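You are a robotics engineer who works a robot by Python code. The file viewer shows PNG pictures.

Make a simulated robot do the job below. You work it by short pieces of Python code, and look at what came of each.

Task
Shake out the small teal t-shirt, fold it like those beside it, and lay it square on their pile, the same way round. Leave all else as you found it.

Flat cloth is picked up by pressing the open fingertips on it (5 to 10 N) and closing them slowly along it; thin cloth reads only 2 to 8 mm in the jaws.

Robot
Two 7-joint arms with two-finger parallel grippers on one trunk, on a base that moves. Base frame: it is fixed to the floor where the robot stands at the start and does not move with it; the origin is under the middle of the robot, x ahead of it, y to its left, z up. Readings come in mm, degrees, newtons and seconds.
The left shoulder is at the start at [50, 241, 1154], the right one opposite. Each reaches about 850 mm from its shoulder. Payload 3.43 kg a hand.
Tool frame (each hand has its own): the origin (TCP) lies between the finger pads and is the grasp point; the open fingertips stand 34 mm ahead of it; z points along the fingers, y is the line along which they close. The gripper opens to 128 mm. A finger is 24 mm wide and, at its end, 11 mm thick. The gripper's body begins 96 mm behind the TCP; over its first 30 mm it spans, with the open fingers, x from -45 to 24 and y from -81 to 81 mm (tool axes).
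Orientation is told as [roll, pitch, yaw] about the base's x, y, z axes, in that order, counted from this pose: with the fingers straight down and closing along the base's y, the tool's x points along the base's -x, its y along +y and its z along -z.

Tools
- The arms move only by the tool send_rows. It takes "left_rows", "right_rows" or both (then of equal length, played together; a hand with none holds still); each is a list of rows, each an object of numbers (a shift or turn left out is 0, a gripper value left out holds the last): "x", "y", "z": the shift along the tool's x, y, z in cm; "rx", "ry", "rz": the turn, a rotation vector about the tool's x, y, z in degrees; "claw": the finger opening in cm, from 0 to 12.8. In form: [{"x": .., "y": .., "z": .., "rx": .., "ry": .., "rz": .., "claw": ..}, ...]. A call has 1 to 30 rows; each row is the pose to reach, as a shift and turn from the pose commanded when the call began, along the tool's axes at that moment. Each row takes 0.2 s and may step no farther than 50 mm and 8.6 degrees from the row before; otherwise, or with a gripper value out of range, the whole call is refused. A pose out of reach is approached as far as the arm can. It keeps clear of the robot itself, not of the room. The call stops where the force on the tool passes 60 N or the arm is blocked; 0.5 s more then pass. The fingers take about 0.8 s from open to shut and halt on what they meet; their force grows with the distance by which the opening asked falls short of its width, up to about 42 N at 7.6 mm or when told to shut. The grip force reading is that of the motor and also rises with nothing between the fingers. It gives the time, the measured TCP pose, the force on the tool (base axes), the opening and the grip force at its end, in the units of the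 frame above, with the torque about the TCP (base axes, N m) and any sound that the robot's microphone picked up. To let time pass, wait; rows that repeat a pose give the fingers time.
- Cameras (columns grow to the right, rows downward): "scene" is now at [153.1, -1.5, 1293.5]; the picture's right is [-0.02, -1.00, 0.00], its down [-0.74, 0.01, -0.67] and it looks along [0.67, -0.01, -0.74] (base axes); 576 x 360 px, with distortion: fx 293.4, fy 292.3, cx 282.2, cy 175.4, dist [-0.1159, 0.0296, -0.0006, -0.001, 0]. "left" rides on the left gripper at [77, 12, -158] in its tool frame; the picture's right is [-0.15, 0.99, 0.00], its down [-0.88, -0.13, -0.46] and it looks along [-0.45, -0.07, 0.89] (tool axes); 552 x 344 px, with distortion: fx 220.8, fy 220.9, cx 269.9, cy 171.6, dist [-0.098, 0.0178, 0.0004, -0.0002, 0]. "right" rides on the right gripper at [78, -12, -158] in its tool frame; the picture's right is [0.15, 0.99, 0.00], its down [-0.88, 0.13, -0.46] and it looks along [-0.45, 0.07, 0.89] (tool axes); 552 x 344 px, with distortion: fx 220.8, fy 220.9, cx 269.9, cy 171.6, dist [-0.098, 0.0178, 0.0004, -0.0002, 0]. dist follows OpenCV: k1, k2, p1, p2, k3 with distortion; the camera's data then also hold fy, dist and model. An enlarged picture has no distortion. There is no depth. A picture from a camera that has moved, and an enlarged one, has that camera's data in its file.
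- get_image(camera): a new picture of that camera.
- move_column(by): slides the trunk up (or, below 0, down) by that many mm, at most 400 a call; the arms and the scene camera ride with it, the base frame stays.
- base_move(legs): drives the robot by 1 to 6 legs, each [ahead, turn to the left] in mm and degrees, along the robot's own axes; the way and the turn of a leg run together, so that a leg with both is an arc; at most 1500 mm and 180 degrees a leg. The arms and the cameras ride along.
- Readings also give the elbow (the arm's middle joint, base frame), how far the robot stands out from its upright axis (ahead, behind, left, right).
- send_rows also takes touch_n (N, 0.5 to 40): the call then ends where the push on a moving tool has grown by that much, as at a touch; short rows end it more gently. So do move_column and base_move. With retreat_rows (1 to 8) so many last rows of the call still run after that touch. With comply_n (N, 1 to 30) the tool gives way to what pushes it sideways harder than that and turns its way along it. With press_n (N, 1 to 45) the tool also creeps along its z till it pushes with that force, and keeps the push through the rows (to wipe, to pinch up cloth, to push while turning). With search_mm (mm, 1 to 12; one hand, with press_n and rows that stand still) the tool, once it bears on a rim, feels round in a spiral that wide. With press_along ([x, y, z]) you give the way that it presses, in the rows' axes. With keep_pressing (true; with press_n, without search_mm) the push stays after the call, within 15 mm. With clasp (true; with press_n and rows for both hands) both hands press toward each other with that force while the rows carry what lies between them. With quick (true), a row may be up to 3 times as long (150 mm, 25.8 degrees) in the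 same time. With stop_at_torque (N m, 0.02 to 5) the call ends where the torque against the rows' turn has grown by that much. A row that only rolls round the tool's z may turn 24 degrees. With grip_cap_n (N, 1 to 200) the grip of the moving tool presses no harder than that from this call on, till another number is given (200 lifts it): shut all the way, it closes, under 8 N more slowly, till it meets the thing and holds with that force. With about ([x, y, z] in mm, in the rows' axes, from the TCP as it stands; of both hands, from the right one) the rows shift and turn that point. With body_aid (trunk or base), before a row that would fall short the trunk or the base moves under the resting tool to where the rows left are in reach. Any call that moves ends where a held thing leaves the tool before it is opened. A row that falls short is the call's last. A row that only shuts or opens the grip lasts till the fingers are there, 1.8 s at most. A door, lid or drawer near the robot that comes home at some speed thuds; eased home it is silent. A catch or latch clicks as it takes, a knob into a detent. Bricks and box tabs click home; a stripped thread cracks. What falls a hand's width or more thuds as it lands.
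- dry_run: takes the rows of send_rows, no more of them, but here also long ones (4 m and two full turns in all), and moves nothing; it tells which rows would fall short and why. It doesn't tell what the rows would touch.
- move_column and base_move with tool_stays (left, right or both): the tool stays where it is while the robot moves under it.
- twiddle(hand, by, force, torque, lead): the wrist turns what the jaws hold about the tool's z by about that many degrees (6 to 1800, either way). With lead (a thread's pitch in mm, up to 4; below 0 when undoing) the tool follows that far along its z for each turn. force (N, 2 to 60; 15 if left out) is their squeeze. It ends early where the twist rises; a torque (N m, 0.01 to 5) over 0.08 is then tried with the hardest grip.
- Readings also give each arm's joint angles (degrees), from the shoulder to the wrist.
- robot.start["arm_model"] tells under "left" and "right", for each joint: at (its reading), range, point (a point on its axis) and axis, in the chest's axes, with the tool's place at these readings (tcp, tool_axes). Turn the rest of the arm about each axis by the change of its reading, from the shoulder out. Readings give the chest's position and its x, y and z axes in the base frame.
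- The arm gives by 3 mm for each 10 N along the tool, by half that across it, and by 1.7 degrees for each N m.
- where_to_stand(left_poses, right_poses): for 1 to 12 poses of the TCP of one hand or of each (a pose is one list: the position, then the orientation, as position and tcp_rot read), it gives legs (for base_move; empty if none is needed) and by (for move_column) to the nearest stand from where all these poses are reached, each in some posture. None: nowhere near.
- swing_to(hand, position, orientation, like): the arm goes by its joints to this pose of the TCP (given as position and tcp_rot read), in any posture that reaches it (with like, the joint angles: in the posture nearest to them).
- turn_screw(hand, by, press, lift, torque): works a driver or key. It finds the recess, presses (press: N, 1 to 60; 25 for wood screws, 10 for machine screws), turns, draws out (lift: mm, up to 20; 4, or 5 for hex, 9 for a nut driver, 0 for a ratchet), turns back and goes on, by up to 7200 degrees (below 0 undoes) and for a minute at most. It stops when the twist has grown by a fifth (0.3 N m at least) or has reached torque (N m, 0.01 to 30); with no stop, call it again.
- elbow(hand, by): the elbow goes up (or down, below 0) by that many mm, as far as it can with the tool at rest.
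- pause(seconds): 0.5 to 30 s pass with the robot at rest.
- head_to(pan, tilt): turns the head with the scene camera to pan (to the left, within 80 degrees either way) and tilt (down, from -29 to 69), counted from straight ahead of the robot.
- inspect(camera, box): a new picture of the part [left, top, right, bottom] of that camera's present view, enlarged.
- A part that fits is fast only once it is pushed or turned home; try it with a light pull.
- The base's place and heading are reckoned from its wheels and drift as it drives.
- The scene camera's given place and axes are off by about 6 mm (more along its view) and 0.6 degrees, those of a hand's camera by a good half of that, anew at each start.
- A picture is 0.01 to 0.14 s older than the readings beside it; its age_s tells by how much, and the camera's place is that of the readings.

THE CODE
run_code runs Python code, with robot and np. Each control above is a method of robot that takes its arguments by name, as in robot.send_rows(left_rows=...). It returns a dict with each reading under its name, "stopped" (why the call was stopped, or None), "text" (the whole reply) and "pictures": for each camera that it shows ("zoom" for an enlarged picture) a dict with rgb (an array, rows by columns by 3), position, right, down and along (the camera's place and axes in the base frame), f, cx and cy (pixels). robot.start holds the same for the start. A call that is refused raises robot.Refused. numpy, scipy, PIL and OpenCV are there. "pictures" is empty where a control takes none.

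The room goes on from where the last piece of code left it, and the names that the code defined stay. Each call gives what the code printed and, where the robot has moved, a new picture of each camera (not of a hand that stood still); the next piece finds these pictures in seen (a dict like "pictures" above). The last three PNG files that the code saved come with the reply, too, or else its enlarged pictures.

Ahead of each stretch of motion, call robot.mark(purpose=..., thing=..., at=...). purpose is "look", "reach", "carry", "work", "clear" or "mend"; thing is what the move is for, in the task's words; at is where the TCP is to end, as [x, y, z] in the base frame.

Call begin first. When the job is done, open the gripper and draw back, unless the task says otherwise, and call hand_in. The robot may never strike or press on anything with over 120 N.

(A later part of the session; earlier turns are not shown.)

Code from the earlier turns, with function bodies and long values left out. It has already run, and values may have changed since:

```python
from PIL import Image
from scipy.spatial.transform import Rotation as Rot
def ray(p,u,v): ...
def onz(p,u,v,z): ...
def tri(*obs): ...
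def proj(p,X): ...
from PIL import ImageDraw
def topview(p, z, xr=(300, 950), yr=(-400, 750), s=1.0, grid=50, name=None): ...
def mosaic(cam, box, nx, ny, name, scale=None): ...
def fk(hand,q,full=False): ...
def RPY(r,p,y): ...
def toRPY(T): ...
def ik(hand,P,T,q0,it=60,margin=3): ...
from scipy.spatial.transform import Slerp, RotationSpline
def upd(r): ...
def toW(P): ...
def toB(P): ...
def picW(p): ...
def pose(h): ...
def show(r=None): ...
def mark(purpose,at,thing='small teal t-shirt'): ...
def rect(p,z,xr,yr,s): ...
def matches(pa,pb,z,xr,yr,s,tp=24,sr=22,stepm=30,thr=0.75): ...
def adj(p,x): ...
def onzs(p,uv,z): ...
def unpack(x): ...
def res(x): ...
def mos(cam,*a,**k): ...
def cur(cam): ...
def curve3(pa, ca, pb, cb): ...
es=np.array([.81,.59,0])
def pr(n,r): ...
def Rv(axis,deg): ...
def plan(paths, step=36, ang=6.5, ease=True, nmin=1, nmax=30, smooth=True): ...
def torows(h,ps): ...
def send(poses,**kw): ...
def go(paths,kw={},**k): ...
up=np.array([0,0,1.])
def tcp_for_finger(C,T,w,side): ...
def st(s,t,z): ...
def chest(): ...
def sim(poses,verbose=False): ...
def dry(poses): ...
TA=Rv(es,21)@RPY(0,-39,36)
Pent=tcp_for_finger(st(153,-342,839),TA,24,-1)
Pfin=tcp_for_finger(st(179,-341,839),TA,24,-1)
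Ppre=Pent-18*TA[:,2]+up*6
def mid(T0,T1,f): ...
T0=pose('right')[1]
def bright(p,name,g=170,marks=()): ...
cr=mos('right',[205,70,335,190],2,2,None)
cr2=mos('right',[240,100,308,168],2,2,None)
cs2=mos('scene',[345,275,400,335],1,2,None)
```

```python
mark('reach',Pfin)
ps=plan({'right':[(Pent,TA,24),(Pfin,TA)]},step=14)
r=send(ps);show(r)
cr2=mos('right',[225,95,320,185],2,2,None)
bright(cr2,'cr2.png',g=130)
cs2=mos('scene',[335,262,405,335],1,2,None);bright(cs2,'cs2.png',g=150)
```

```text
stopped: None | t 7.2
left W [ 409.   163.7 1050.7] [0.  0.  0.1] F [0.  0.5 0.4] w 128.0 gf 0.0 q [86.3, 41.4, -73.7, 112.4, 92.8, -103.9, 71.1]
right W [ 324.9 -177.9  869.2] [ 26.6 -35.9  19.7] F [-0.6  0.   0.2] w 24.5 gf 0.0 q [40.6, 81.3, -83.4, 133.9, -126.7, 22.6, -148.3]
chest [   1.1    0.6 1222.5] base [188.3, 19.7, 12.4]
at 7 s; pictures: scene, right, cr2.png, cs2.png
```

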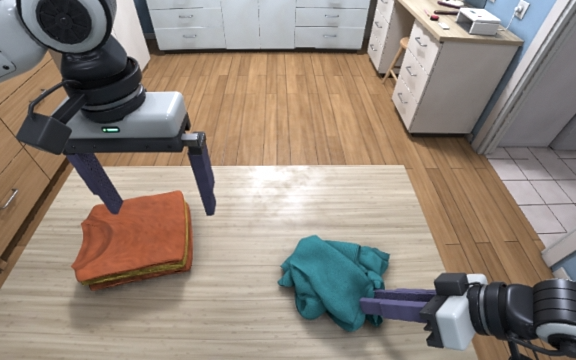

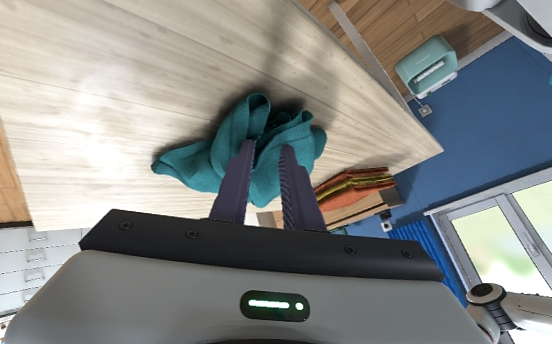

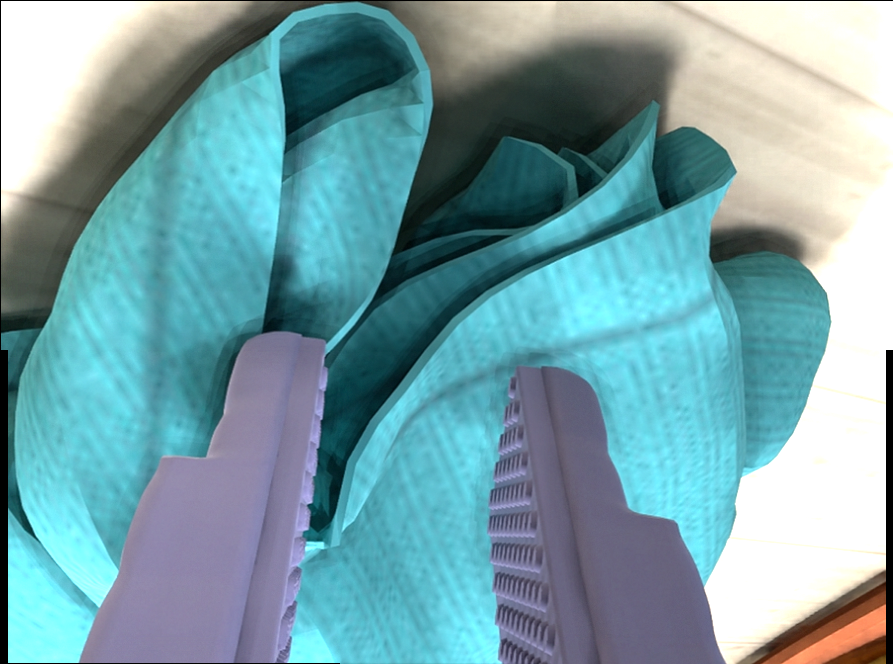

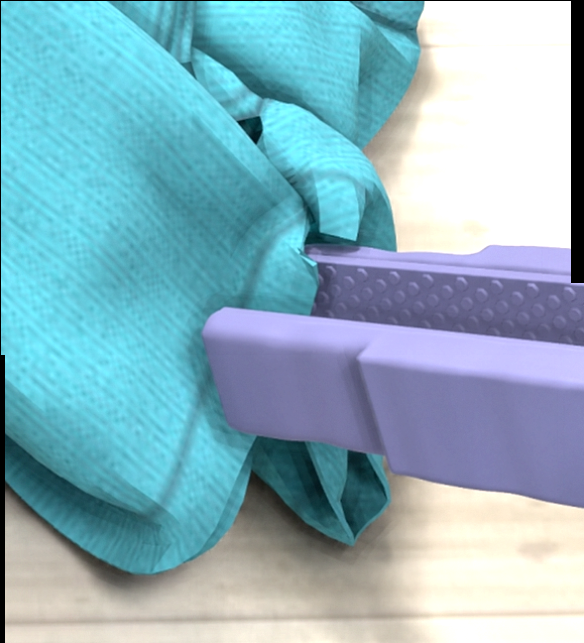

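```python
P,T=pose('right')
r=send({'right':[(P+4*T[:,2],T,10),(P+4*T[:,2],T,0),(P+4*T[:,2],T,0),(P+4*T[:,2],T,0)]});show(r)
Ttop=Rv(es,10)@RPY(0,-52,40)
pl=plan({'right':[([345,-165,915],T),([410,-125,1040],T),([460,-100,1200],mid(T,Ttop,0.5)),([470,-90,1370],Ttop)]},step=40)
sim(pl);dry(pl)
```

```text
stopped: None | t 8.4
left W [ 409.1  163.8 1050.7] [0.  0.  0.1] F [0.3 0.1 1.1] w 128.0 gf 0.0 q [86.3, 41.4, -73.7, 112.4, 92.8, -103.9, 71.1]
right W [ 326.9 -175.6  867.6] [ 26.6 -35.9  19.7] F [ 0.2 -0.3  1. ] w 1.6 gf 41.7 q [40.2, 80.6, -83.4, 133.3, -127.7, 22.6, -147.6]
chest [   1.1    0.6 1222.5] base [188.3, 19.7, 12.4]
right worst 0.4 end [ 106.9   42.4  -52.8  103.4  -83.1   82.9 -145.7] maxstep 7.02389200917203 q4max 137.64913325784582
15 rows: every row is in reach
at 8 s; pictures: scene, right
```

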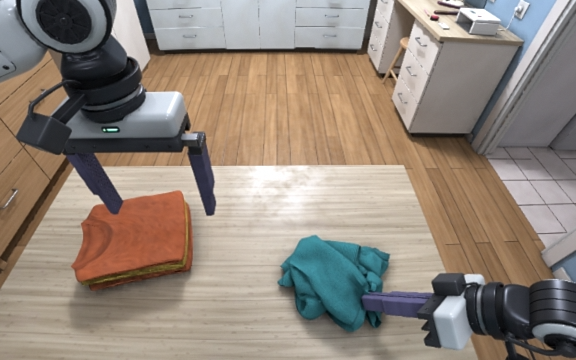

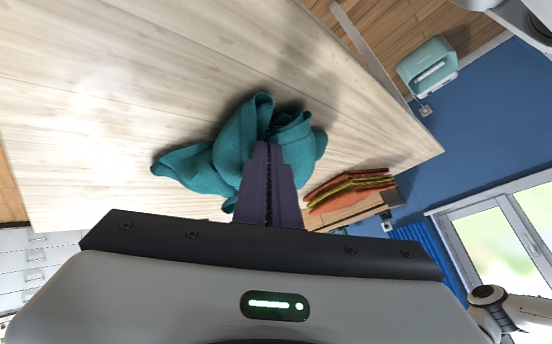

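```python
mark('work',[470,-90,1370])
r=send(pl);show(r)
```

```text
stopped: None | t 11.8
left W [ 409.1  163.8 1050.7] [0.  0.  0.1] F [-0.8  0.2  0. ] w 128.0 gf 0.0 q [86.3, 41.4, -73.7, 112.5, 92.7, -103.8, 71.1]
right W [ 467.2  -88.9 1371.6] [ 15.6 -51.6  27.7] F [ 0.2  0.7 -0.2] w 1.6 gf 42.1 q [107.6, 42.5, -53.4, 103.7, -82.9, 82.8, -145.3]
chest [   0.6    0.3 1223.4] base [188.3, 19.7, 12.4]
at 12 s; pictures: scene, right
```

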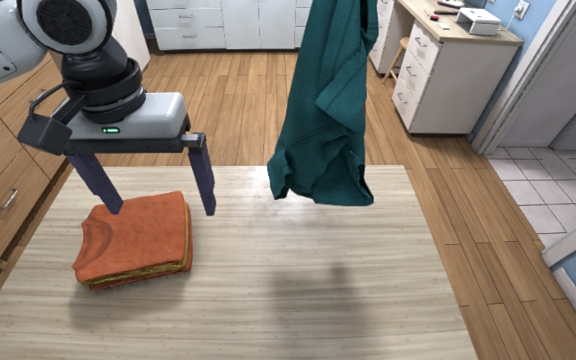

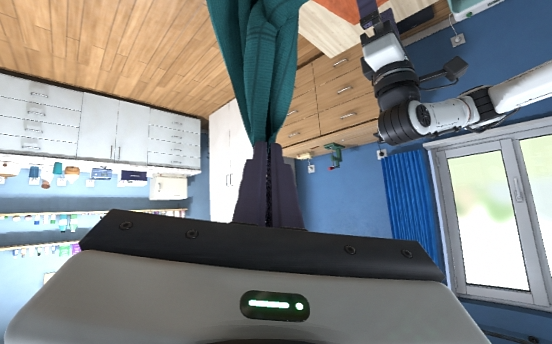

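```python
mark('look',pose('right')[0])
r=upd(robot.head_to(pan=-8,tilt=27));show(r)
h_s=mos('scene',[205,0,385,335],2,4,None)
print(h_s['rgb'].shape)
bright(h_s,'h_s.png',g=140)
h_r=mos('right',[190,0,320,165],2,2,None);bright(h_r,'h_r.png',g=130)
```

```text
stopped: None | t 14.2
left W [ 409.1  163.8 1050.6] [0.  0.  0.1] F [-0.2 -1.  -0.1] w 128.0 gf 0.0 q [86.3, 41.4, -73.7, 112.5, 92.7, -103.8, 71.1]
right W [ 467.6  -89.2 1371.4] [ 15.8 -51.6  27.5] F [-0.2 -0.7 -0.2] w 1.6 gf 42.6 q [107.5, 42.6, -53.4, 103.7, -82.9, 82.7, -145.4]
chest [   0.6    0.3 1223.4] base [188.3, 19.7, 12.4]
(1391, 968, 3)
at 19 s; pictures: scene, h_s.png, h_r.png
```

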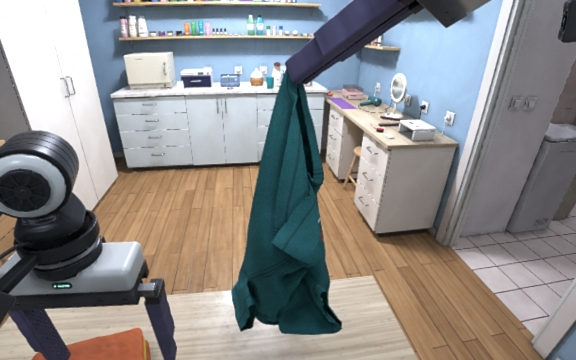

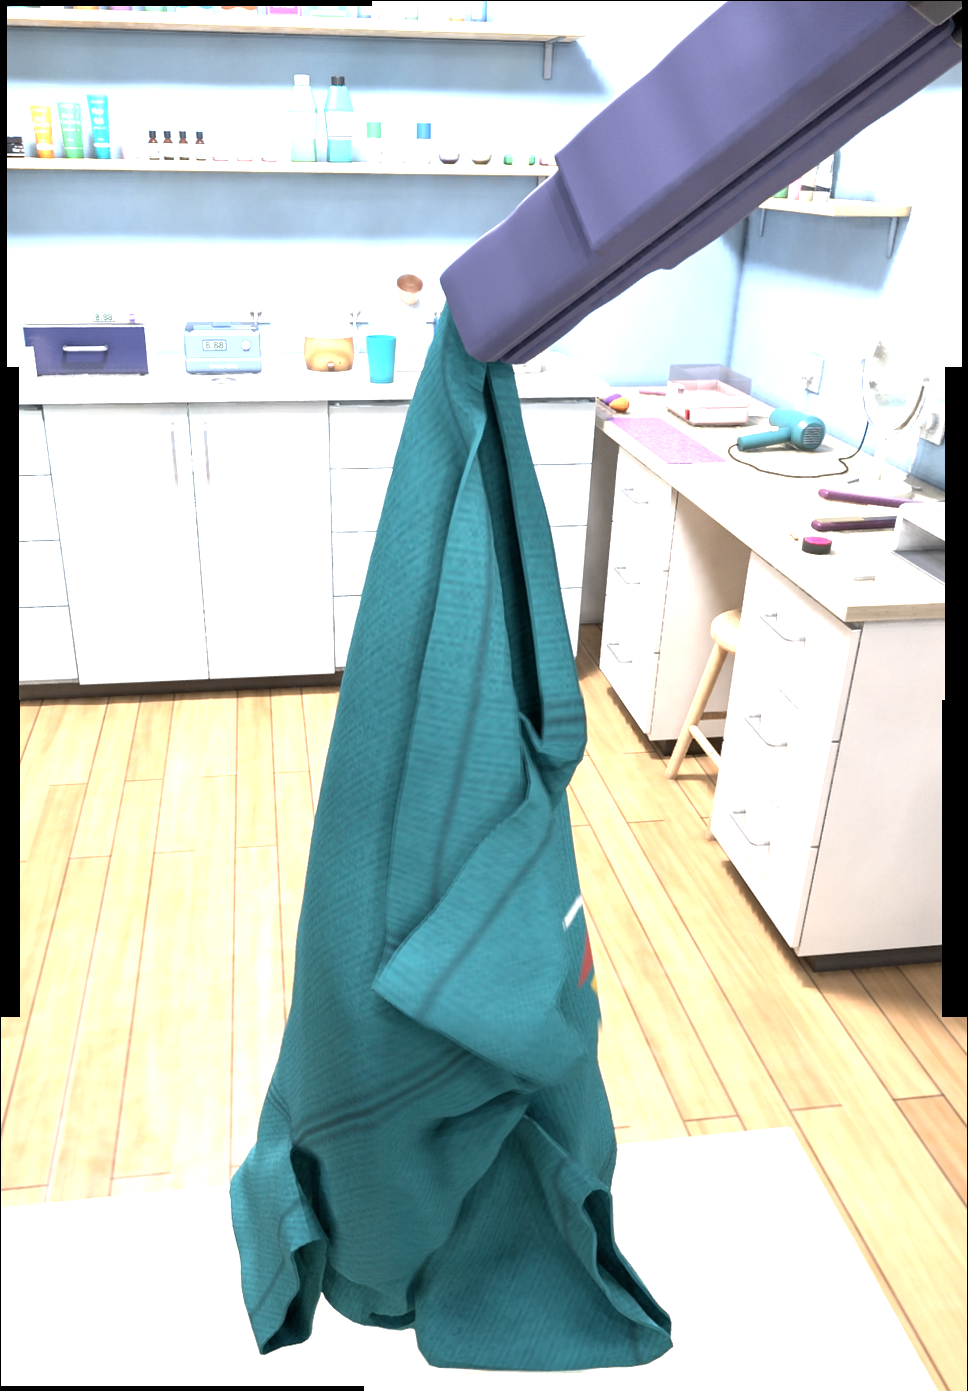

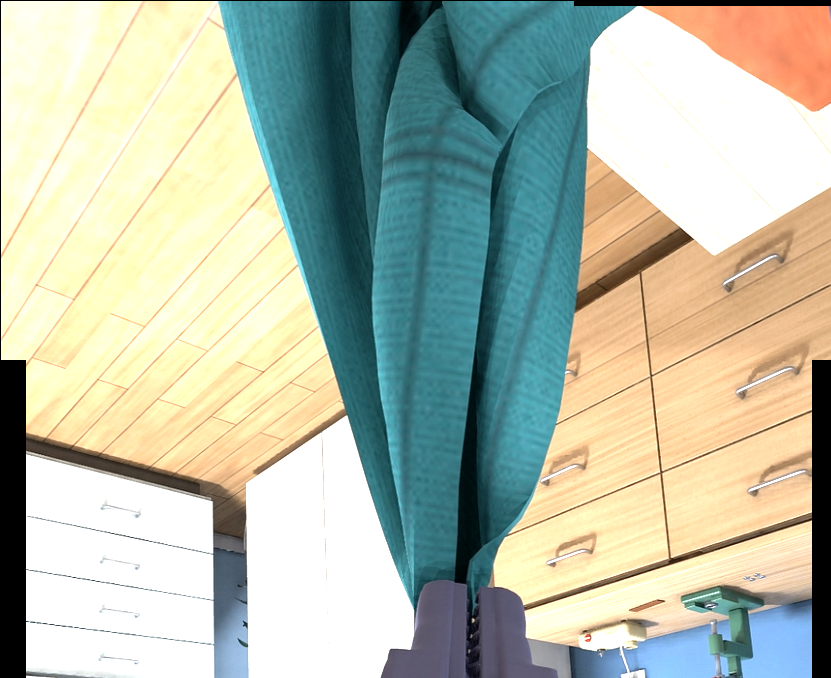

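```python
g1=mos('scene',[255,150,335,270],2,3,None);bright(g1,'g1.png',g=115)
g2=mos('scene',[225,245,350,340],2,2,None);bright(g2,'g2.png',g=105)
g3=mos('right',[205,0,315,60],2,1,None);bright(g3,'g3.png',g=115)
print(g1['rgb'].shape,g2['rgb'].shape)
```

```text
(1014, 914, 3) (687, 1017, 3)
at 19 s; pictures: g1.png, g2.png, g3.png
```

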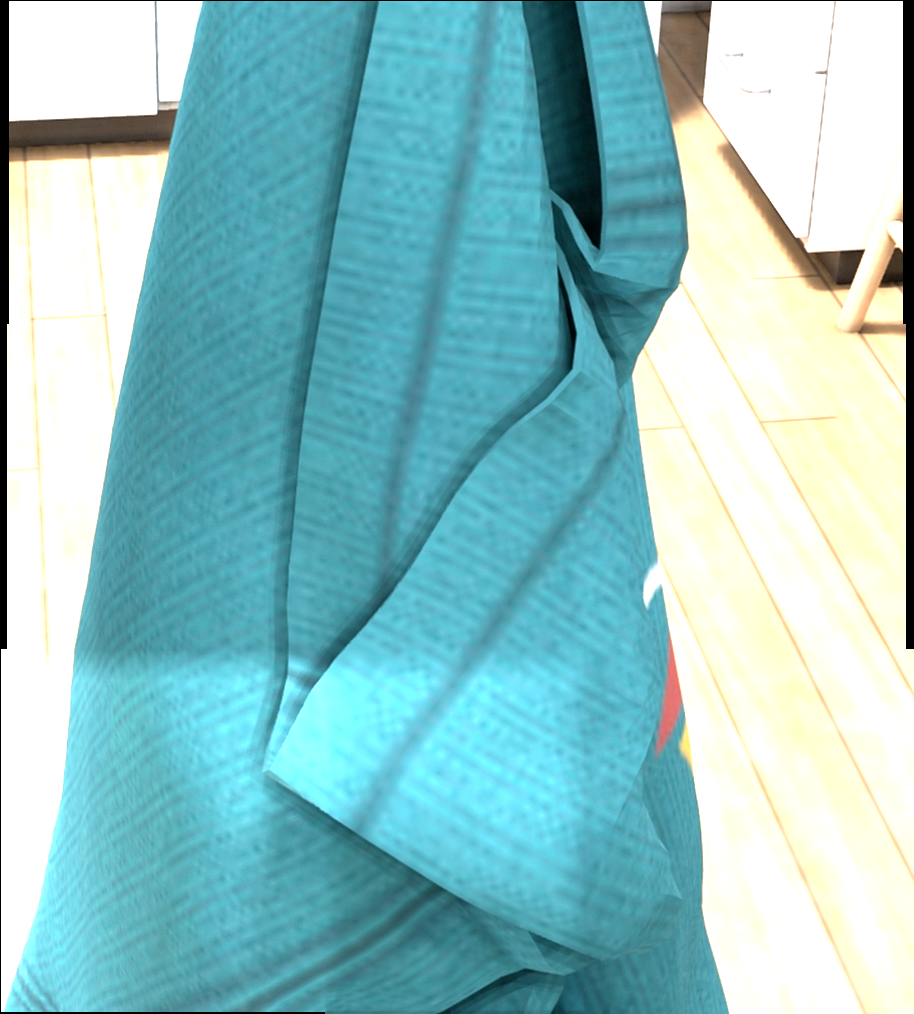

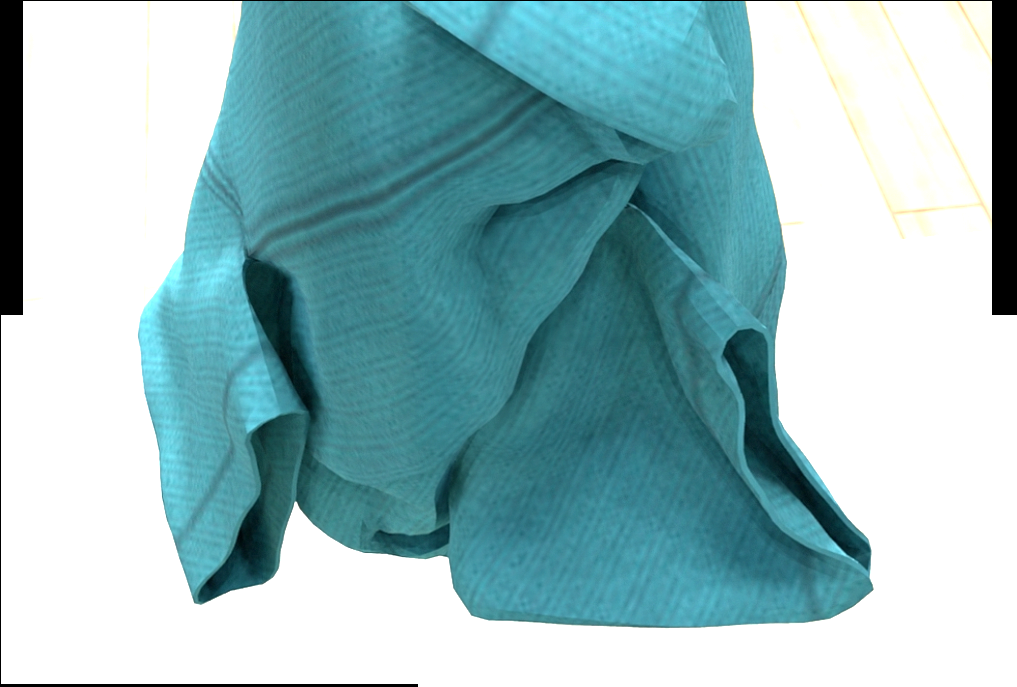

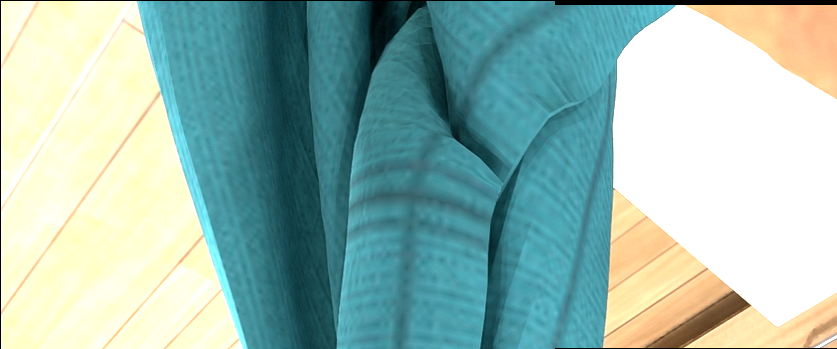

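```python
print('S1',tri((g1,603,208),(g3,488,225)))
print('kink',tri((g1,553,192),(g3,500,190)))
print('kink2',tri((g1,577,368),(g3,548,117)))
def onx(p,u,v,x):
    o,d=ray(p,u,v);return o+d*(x-o[0])/d[0]
for x in(400,420,440,460,480):print(x,onx(g1,265,770,x),onx(g2,198,602,x),onx(g2,870,580,x))
P,T=pose('right');print(P+30*T[:,2])
TLg=RPY(0,-72,-70)
Plpre=np.array([405,25,1170.])
T0=pose('left')[1]
pl=plan({'left':[([415,110,1100],mid(T0,TLg,0.55),70),(Plpre,TLg,36)]},ang=7.5);sim(pl);dry(pl)
```

```text
S1 (array([ 452.6,  -88.8, 1252.6]), [0.2, 0.2])
kink (array([ 452.7,  -85.1, 1250.2]), [5.5, 5.5])
kink2 (array([ 441. ,  -83.8, 1235.2]), [0.1, 0.1])
400 [ 400.   -38.8 1206.5] [ 400.   -2. 1074.] [ 400.  -127.1 1059.5]
420 [ 420.   -40.6 1189.8] [ 420.    -0.5 1045.3] [ 420.  -136.9 1029.4]
440 [ 440.   -42.4 1173. ] [ 440.     1.  1016.5] [ 440.  -146.8  999.4]
460 [ 460.   -44.3 1156.3] [460.    2.5 987.8] [ 460.  -156.6  969.3]
480 [ 480.   -46.1 1139.6] [480.    4.  959.1] [ 480.  -166.4  939.2]
[ 483.9  -71.5 1353.5]
left worst 0.1 end [ 65.   59.5 -57.6 133.3  88.1 -34.1  -0. ] maxstep 7.322279652911785 q4max 135.89327793441254
14 rows: every row is in reach
at 19 s; pictures: scene
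```

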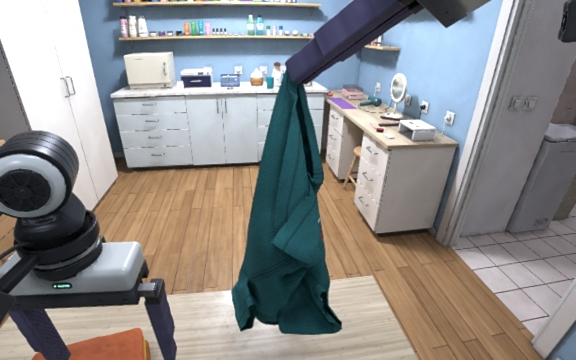

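```python
Plpre=np.array([410,48,1198.])
mark('reach',[430,-30,1178])
r=go({'left':[([415,115,1115],mid(T0,TLg,0.55),70),(Plpre,TLg,36)]},ang=7.5)
k_l=mos('left',[190,40,360,215],2,3,None);bright(k_l,'k_l.png',g=130)
k_s=mos('scene',[235,170,335,275],2,2,None);bright(k_s,'k_s.png',g=130)
```

```text
stopped: None | t 22.1
left W [ 412.2   47.6 1198.8] [  0.3 -72.2 -70.3] F [-0.2 -0.7  0.2] w 40.9 gf 0.0 q [64.1, 61.6, -50.0, 131.4, 98.3, -38.6, -6.3]
right W [ 467.6  -89.2 1371.4] [ 15.8 -51.6  27.5] F [-0.6  0.6 -1. ] w 1.6 gf 42.6 q [107.5, 42.6, -53.4, 103.7, -82.9, 82.7, -145.4]
chest [   0.6    0.3 1223.4] base [188.3, 19.7, 12.4]
at 22 s; pictures: scene, left, k_l.png, k_s.png
```

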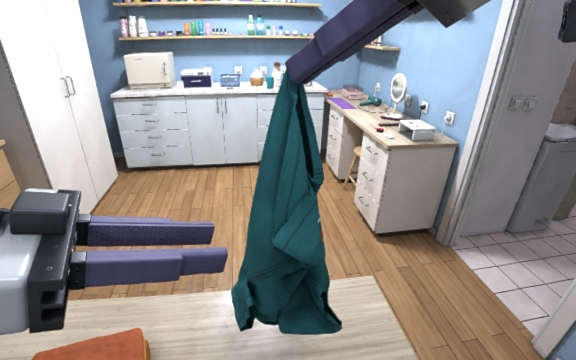

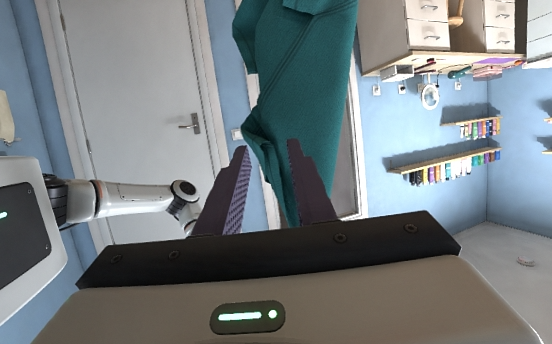

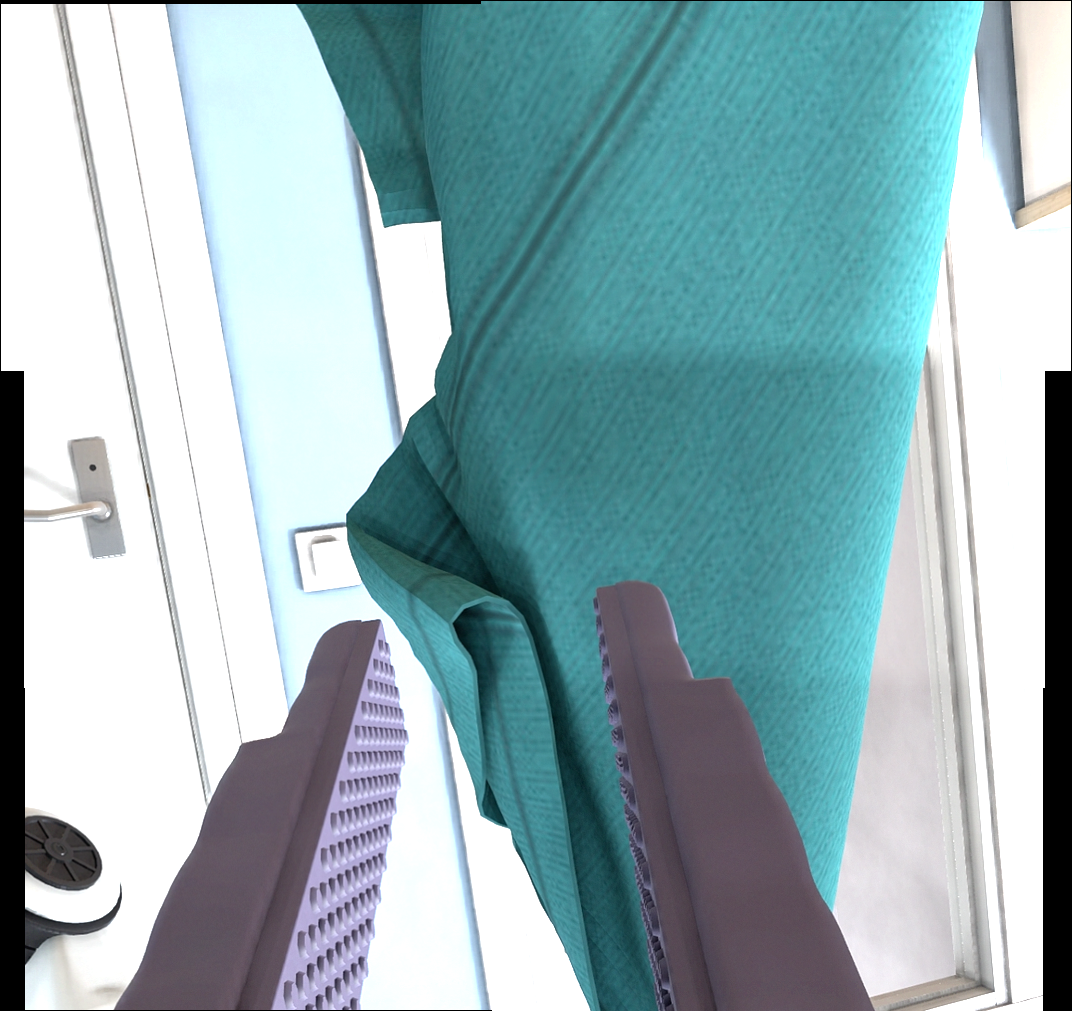

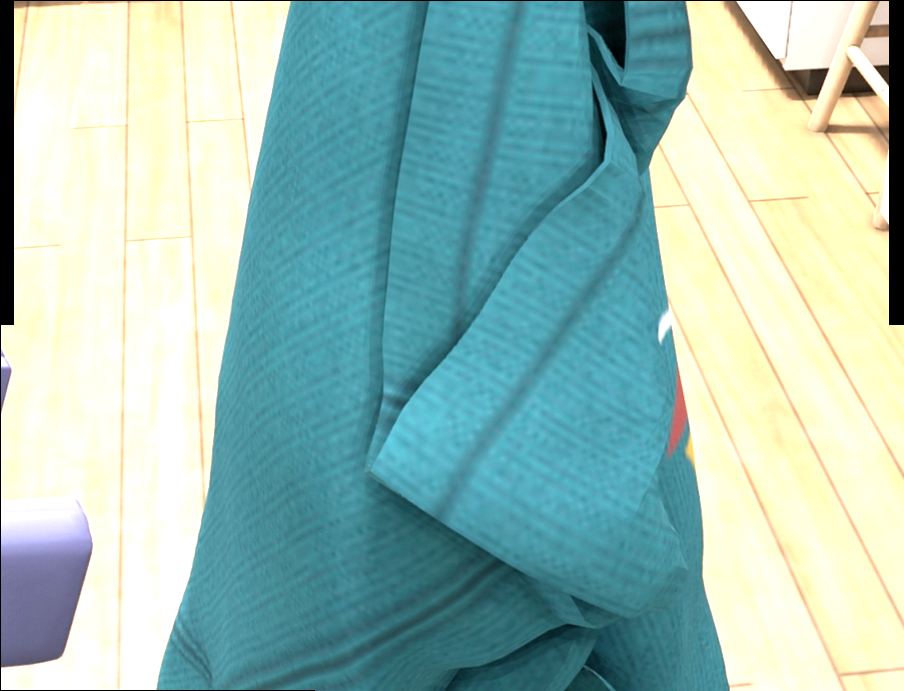

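```python
print('tip',tri((k_l,458,612),(k_s,372,468)))
print('stitch on fold',tri((k_l,418,582),(k_s,441,522)))
print('fold end',tri((k_l,348,520),(k_s,600,615)))
for r_ in curve3(k_l,[(490,598),(515,607),(527,640),(540,680),(552,740),(570,850)],k_s,[(368,468),(378,420),(384,380),(385,300),(395,200),(425,10)]):print('rear',r_)
for r_ in curve3(k_l,[(460,635),(474,670),(480,740),(485,810)],k_s,[(372,468),(405,405),(470,325),(520,245),(603,160)]):print('front',r_)
for r_ in curve3(k_l,[(470,350),(520,270),(580,170),(640,70)],k_s,[(520,560),(430,615),(350,660),(290,688)]):print('side seam',r_)
```

```text
tip (array([ 429.8,  -42.5, 1181.6]), [0.2, 0.2])
stitch on fold (array([ 424.3,  -54. , 1173.6]), [0.1, 0.1])
fold end (array([ 415.8,  -81.7, 1156.4]), [0.4, 0.4])
rear (array([ 437.8,  -43.2, 1179.5]), [0.0, 0.0])
rear (array([ 443.8,  -45. , 1182.3]), [0.1, 0.1])
rear (array([ 446. ,  -46.2, 1190.3]), [0.1, 0.1])
rear (array([ 447.9,  -46.5, 1200. ]), [0.1, 0.1])
rear (array([ 449.2,  -47.5, 1214.7]), [0.0, 0.0])
rear (array([ 451. ,  -51. , 1242.6]), [0.1, 0.1])
front (array([ 429.9,  -44.6, 1186.7]), [0.0, 0.0])
front (array([ 433.7,  -51.1, 1195.6]), [0.0, 0.0])
front (array([ 436.1,  -63.9, 1213.9]), [0.0, 0.0])
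front (array([ 439.3,  -81.5, 1235. ]), [0.0, 0.0])
side seam (array([ 439.8,  -38.3, 1126.4]), [0.0, 0.0])
side seam (array([ 452.6,  -35.6, 1111.5]), [0.0, 0.0])
side seam (array([ 466.9,  -30.2, 1093.6]), [0.0, 0.0])
side seam (array([ 483.6,  -29.7, 1074.9]), [0.6, 0.6])
at 22 s; pictures: none, as the robot has not moved
```

```python
TLg=RPY(0,-78,-94)
tip=np.array([434,-67,1184.]);Pg=tip-34*TLg[:,2]
mark('reach',Pg)
pl=plan({'left':[(Pg-42*TLg[:,2],TLg,32),(Pg,TLg,31)]},step=22,ang=7);sim(pl)
r=send(pl);show(r)
k_l=mos('left',[215,90,325,190],2,2,None);bright(k_l,'k_l.png',g=130)
k_s=mos('scene',[235,190,335,285],2,2,None);bright(k_s,'k_s.png',g=130)
```

```text
left worst 0.2 end [ 62.4  36.3 -50.4 104.6 121.1 -52.7 -43.7] maxstep 12.775687827935439 q4max 126.56242926221609
stopped: None | t 24.6
left W [ 435.2  -34.3 1189.3] [ -1.4 -78.  -92.5] F [-0.4  0.3  1. ] w 31.5 gf 0.1 q [62.4, 36.8, -50.8, 105.1, 121.3, -52.2, -43.4]
right W [ 467.6  -89.2 1371.4] [ 15.8 -51.6  27.5] F [-0.  -0.1 -0.8] w 1.6 gf 41.7 q [107.5, 42.6, -53.4, 103.7, -82.9, 82.7, -145.4]
chest [   0.6    0.3 1223.4] base [188.3, 19.7, 12.4]
at 29 s; pictures: scene, left, k_l.png, k_s.png
```

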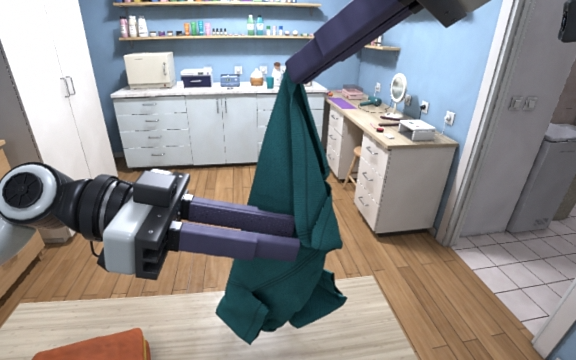

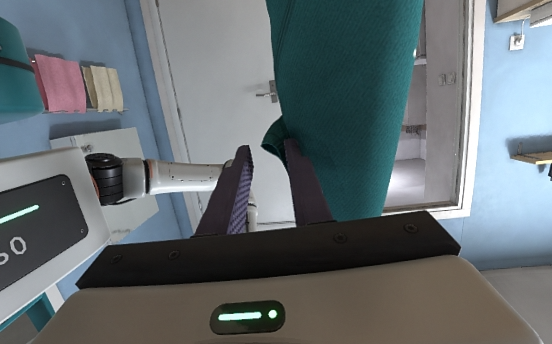

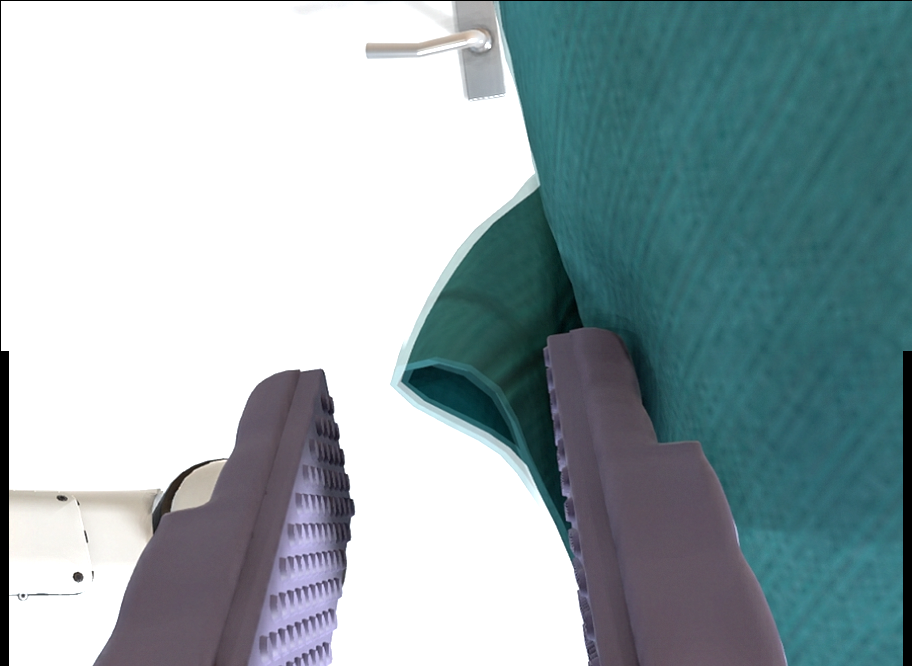

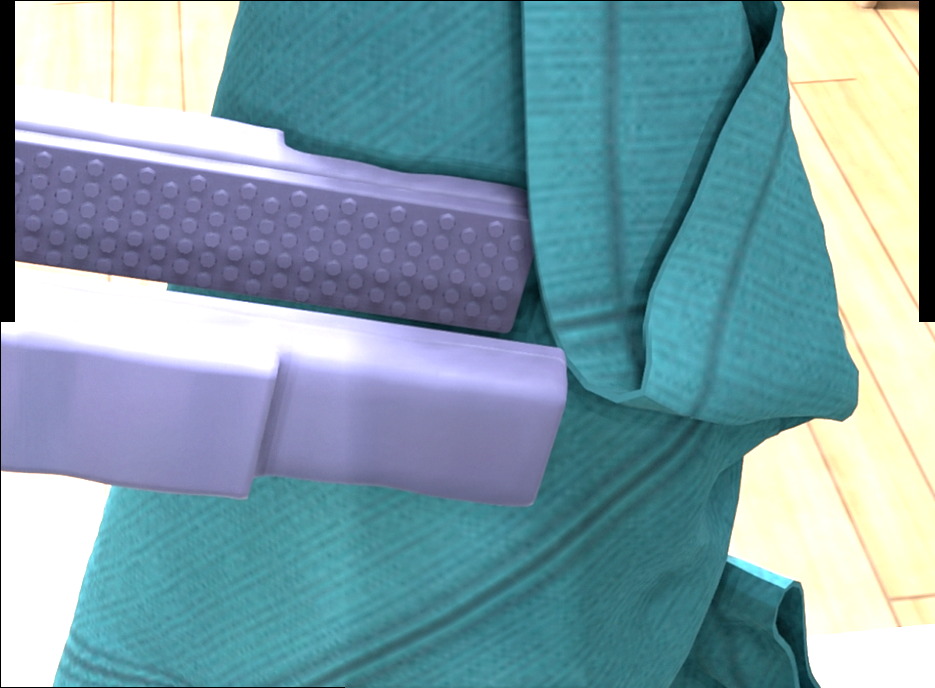

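```python
k_l=mos('left',[235,100,305,175],1,2,None);bright(k_l,'k_l.png',g=110)
k_s=mos('scene',[275,205,350,270],2,1,None);bright(k_s,'k_s.png',g=130)
k_r=mos('right',[205,0,345,90],2,1,None);bright(k_r,'k_r.png',g=130)
print(robot.get_image(camera='scene')['clock'])
```

```text
Traceback (most recent call last):
  File "code31", line 5, in <module>
    print(robot.get_image(camera='scene')['clock'])
          ~~~~~~~~~~~~~~~~~~~~~~~~~~~~~~~^^^^^^^^^
KeyError: 'clock'
at 37 s; pictures: k_l.png, k_s.png, k_r.png
```

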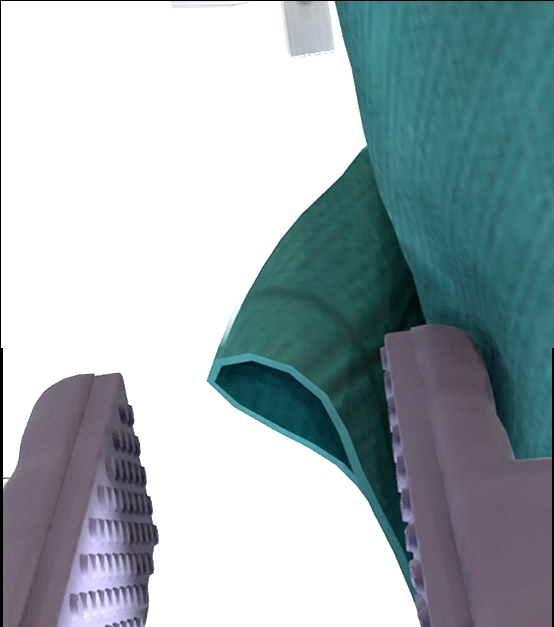

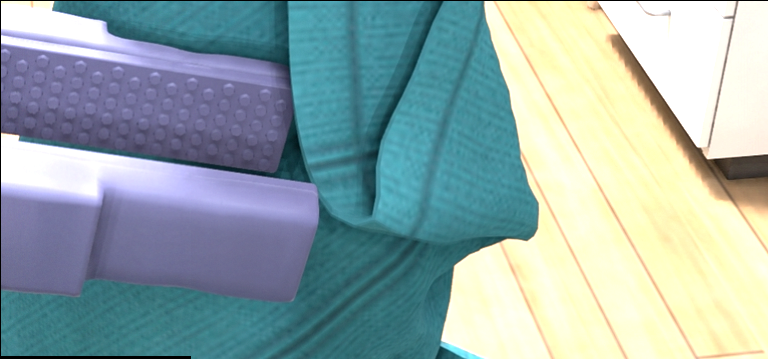

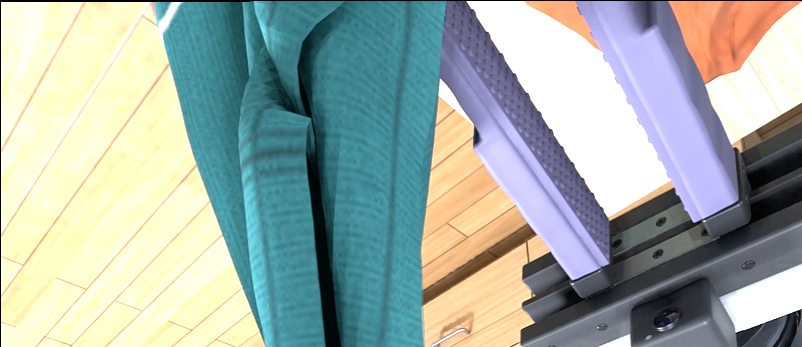

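```python
print('tip',tri((k_l,210,378),(k_s,374,216)))
for r_ in curve3(k_l,[(250,355),(300,372),(328,398),(345,440),(360,478),(400,560)],k_s,[(374,218),(350,223),(325,203),(308,160),(295,110),(289,10)]):print('rear',r_)
for r_ in curve3(k_l,[(235,403),(280,430),(330,460)],k_s,[(374,216),(380,150),(400,100),(440,10)]):print('front',r_)
for r_ in curve3(k_l,[(255,292),(300,297),(345,325),(365,360)],k_s,[(420,235),(400,235),(370,210),(360,160),(356,60)]):print('stitch',r_)
P,T=pose('left');print('far tip',P+34*T[:,2]+16*T[:,1],'near tip',P+34*T[:,2]-16*T[:,1])
```

```text
tip (array([ 423.4,  -84. , 1179.5]), [0.3, 0.3])
rear (array([ 430. ,  -77.5, 1175.9]), [0.1, 0.1])
rear (array([ 436.7,  -74.1, 1178.5]), [0.0, 0.0])
rear (array([ 440.1,  -72.6, 1182.1]), [0.0, 0.0])
rear (array([ 441.6,  -71.2, 1187.6]), [0.1, 0.1])
rear (array([ 443.2,  -69.9, 1192.7]), [0.1, 0.1])
rear (array([ 447. ,  -69.2, 1204. ]), [0.0, 0.0])
front (array([ 426. ,  -84.7, 1183.2]), [0.0, 0.0])
front (array([ 431.5,  -86.3, 1187.9]), [0.1, 0.1])
front (array([ 437.6,  -90. , 1193.8]), [0.1, 0.1])
stitch (array([ 430.1,  -91.2, 1169. ]), [0.0, 0.0])
stitch (array([ 436.8,  -86.7, 1170. ]), [0.0, 0.0])
stitch (array([ 442.4,  -86. , 1174.5]), [0.1, 0.1])
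stitch (array([ 444.6,  -85.2, 1179.5]), [0.1, 0.1])
far tip [ 448.9  -68.6 1182.2] near tip [ 416.9  -66.4 1182.3]
at 37 s; pictures: none, as the robot has not moved
```

```python
TLg=RPY(0,-80,-62)
def tcp_inner(C,T,w,side): return np.array(C,float)-34*T[:,2]-side*(w/2)*T[:,1]
P,T=pose('left')
Tm=mid(T,TLg,0.5)
w0=tcp_inner([448,-69,1181],Tm,34,1);w1=tcp_inner([447,-70,1181],TLg,36,1);w2=tcp_inner([452,-89,1179],TLg,36,1)
mark('mend',w2)
pl=plan({'left':[(w0,Tm,34),(w1,TLg,36),(w2,TLg,36)]},step=16,ang=7.5);sim(pl)
r=send(pl);show(r)
k_l=mos('left',[225,95,315,185],1,2,None);bright(k_l,'k_l.png',g=110)
k_s=mos('scene',[270,195,360,280],2,1,None);bright(k_s,'k_s.png',g=130)
```

```text
left worst 0.4 end [ 61.8  36.8 -60.4 132.8  40.2 -42.1  37.3] maxstep 27.337463908323443 q4max 135.12609055507042
stopped: None | t 39.2
left W [ 420.7  -66.  1184.4] [  2.3 -79.9 -64.1] F [-0.6  0.6  0.1] w 35.5 gf 0.0 q [60.3, 36.1, -58.9, 133.1, 40.5, -43.3, 35.5]
right W [ 467.5  -89.1 1371.5] [ 15.8 -51.6  27.5] F [-0.6  0.5 -1.5] w 1.6 gf 41.9 q [107.5, 42.6, -53.4, 103.7, -82.9, 82.7, -145.4]
chest [   0.6    0.3 1223.4] base [188.3, 19.7, 12.4]
at 42 s; pictures: scene, left, k_l.png, k_s.png
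```

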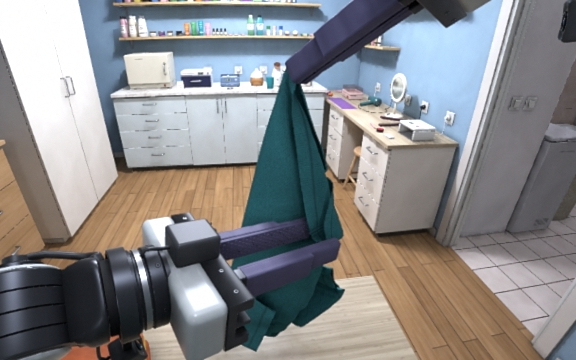

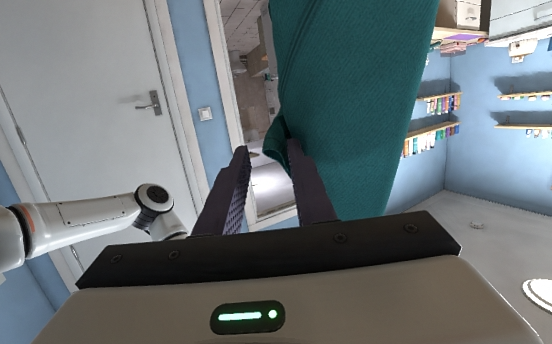

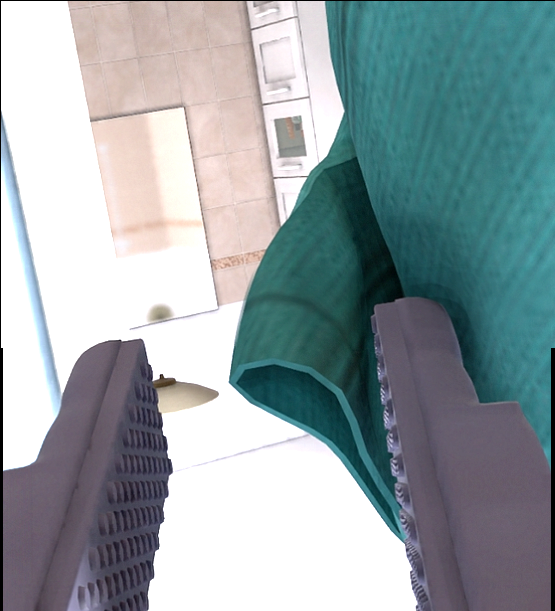

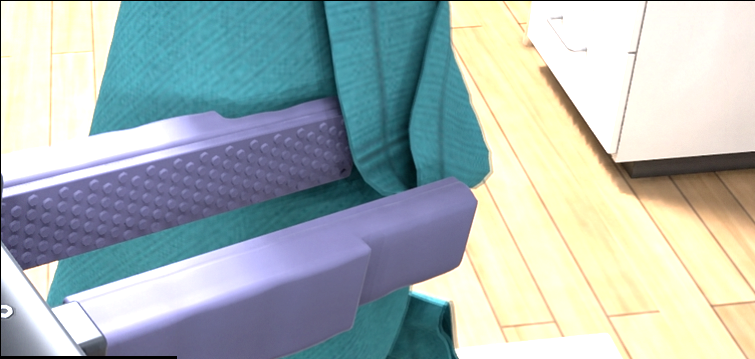

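```python
k_l=mos('left',[240,105,305,180],1,2,None);bright(k_l,'k_l.png',g=100)
k_s=mos('scene',[292,205,352,262],1,1,None);bright(k_s,'k_s.png',g=120)
k_r=mos('right',[205,0,345,90],2,1,None);bright(k_r,'k_r.png',g=130)
```

```text
at 48 s; pictures: k_l.png, k_s.png, k_r.png
```

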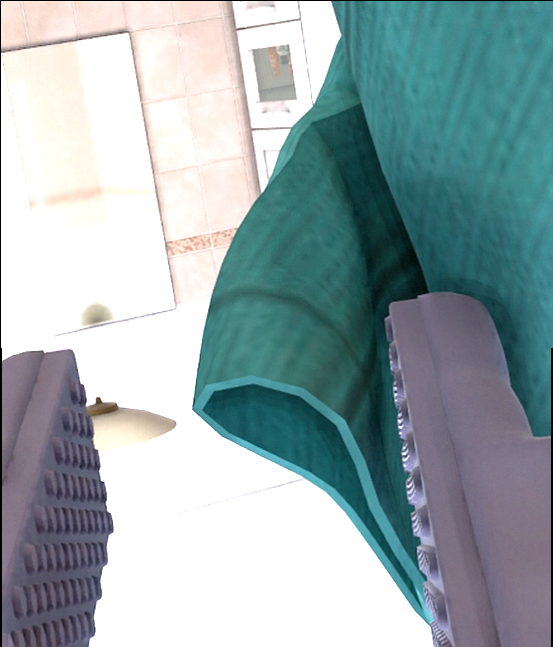

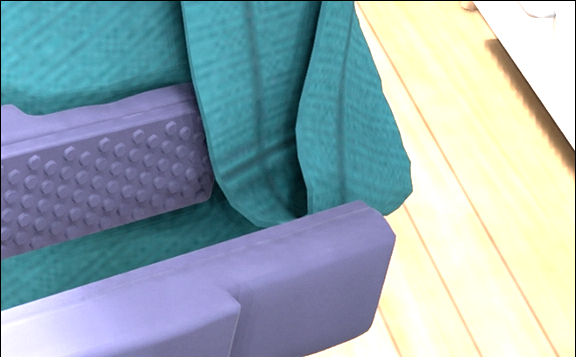

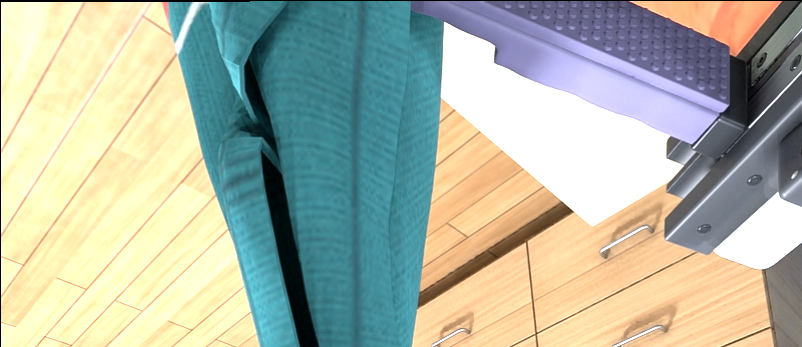

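```python
P,T=pose('left')
def tl(n,r_): print(n,r_[0],r_[1],'tool',T.T@(r_[0]-P))
for r_ in curve3(k_l,[(200,402),(250,381),(303,393),(342,425),(365,490),(395,560),(428,620)],k_s,[(310,222),(280,226),(255,222),(225,195),(210,140),(197,100),(183,5)]):tl('rear',r_)
for r_ in curve3(k_l,[(225,432),(280,462),(330,490),(380,555)],k_s,[(310,225),(303,170),(297,130),(308,60),(322,5)]):tl('front',r_)
for r_ in curve3(k_l,[(325,320),(350,345),(368,385)],k_s,[(300,215),(275,190),(263,150),(258,80)]):tl('stitch',r_)
```

```text
rear [ 431.2 -100.9 1176.8] [0.0, 0.0] tool [ 1.2 -7.2 36.5]
rear [ 435.2  -94.4 1174.4] [0.0, 0.0] tool [ 4.2 -0.7 33.2]
rear [ 439.6  -90.  1176.4] [0.0, 0.0] tool [ 2.6  5.3 31.1]
rear [ 442.9  -87.8 1180.7] [0.0, 0.0] tool [-1.5  9.2 29.9]
rear [ 443.6  -85.7 1188.4] [0.0, 0.0] tool [-8.8 10.9 27. ]
rear [ 444.8  -83.1 1196.9] [0.0, 0.0] tool [-16.8  13.3  23.9]
rear [ 447.3  -81.8 1204.7] [0.1, 0.1] tool [-24.5  16.2  22.5]
front [ 434.8 -103.4 1181.7] [0.0, 0.0] tool [-4.3 -5.2 39.5]
front [ 441.6 -103.5 1187.2] [0.0, 0.0] tool [-10.3   0.8  41.7]
front [ 448.8 -105.2 1193. ] [0.0, 0.0] tool [-16.8   6.4  45.6]
front [ 456.9 -109.3 1204.9] [0.0, 0.0] tool [-29.8  11.6  50.8]
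stitch [ 449.6 -101.6 1170.7] [0.1, 0.1] tool [ 5.6  8.7 46.7]
stitch [ 452.1 -100.6 1174.3] [0.0, 0.0] tool [ 2.  11.3 46.4]
stitch [ 453.2  -99.2 1179.5] [0.0, 0.0] tool [-2.9 12.9 44.8]
at 48 s; pictures: none, as the robot has not moved
```

```python
P,T=pose('left');z=T[:,2];y=T[:,1];x=T[:,0]
mark('mend',P+14*z)
r=send({'left':[(P+1*z-1*x,T,26),(P+3*z-2*x,T,20),(P+7*z-2*x-1*y,T,20),(P+13*z-2*x-2*y,T,20)]});show(r)
k_l=mos('left',[240,105,305,180],1,2,None);bright(k_l,'k_l.png',g=100)
k_s=mos('scene',[292,200,362,262],1,1,None);bright(k_s,'k_s.png',g=120)
```

```text
stopped: None | t 50.0
left W [ 422.6  -80.7 1184.9] [  2.  -79.9 -63.9] F [ 0.4 -0.2  0.2] w 19.6 gf 0.0 q [60.5, 33.2, -59.5, 131.5, 39.0, -44.4, 35.9]
right W [ 467.6  -89.3 1371.4] [ 15.8 -51.6  27.5] F [-0.5  0.7 -1.3] w 1.6 gf 42.1 q [107.5, 42.6, -53.4, 103.7, -82.9, 82.7, -145.4]
chest [   0.7    0.2 1223.4] base [188.3, 19.7, 12.4]
at 52 s; pictures: scene, left, k_l.png, k_s.png
```

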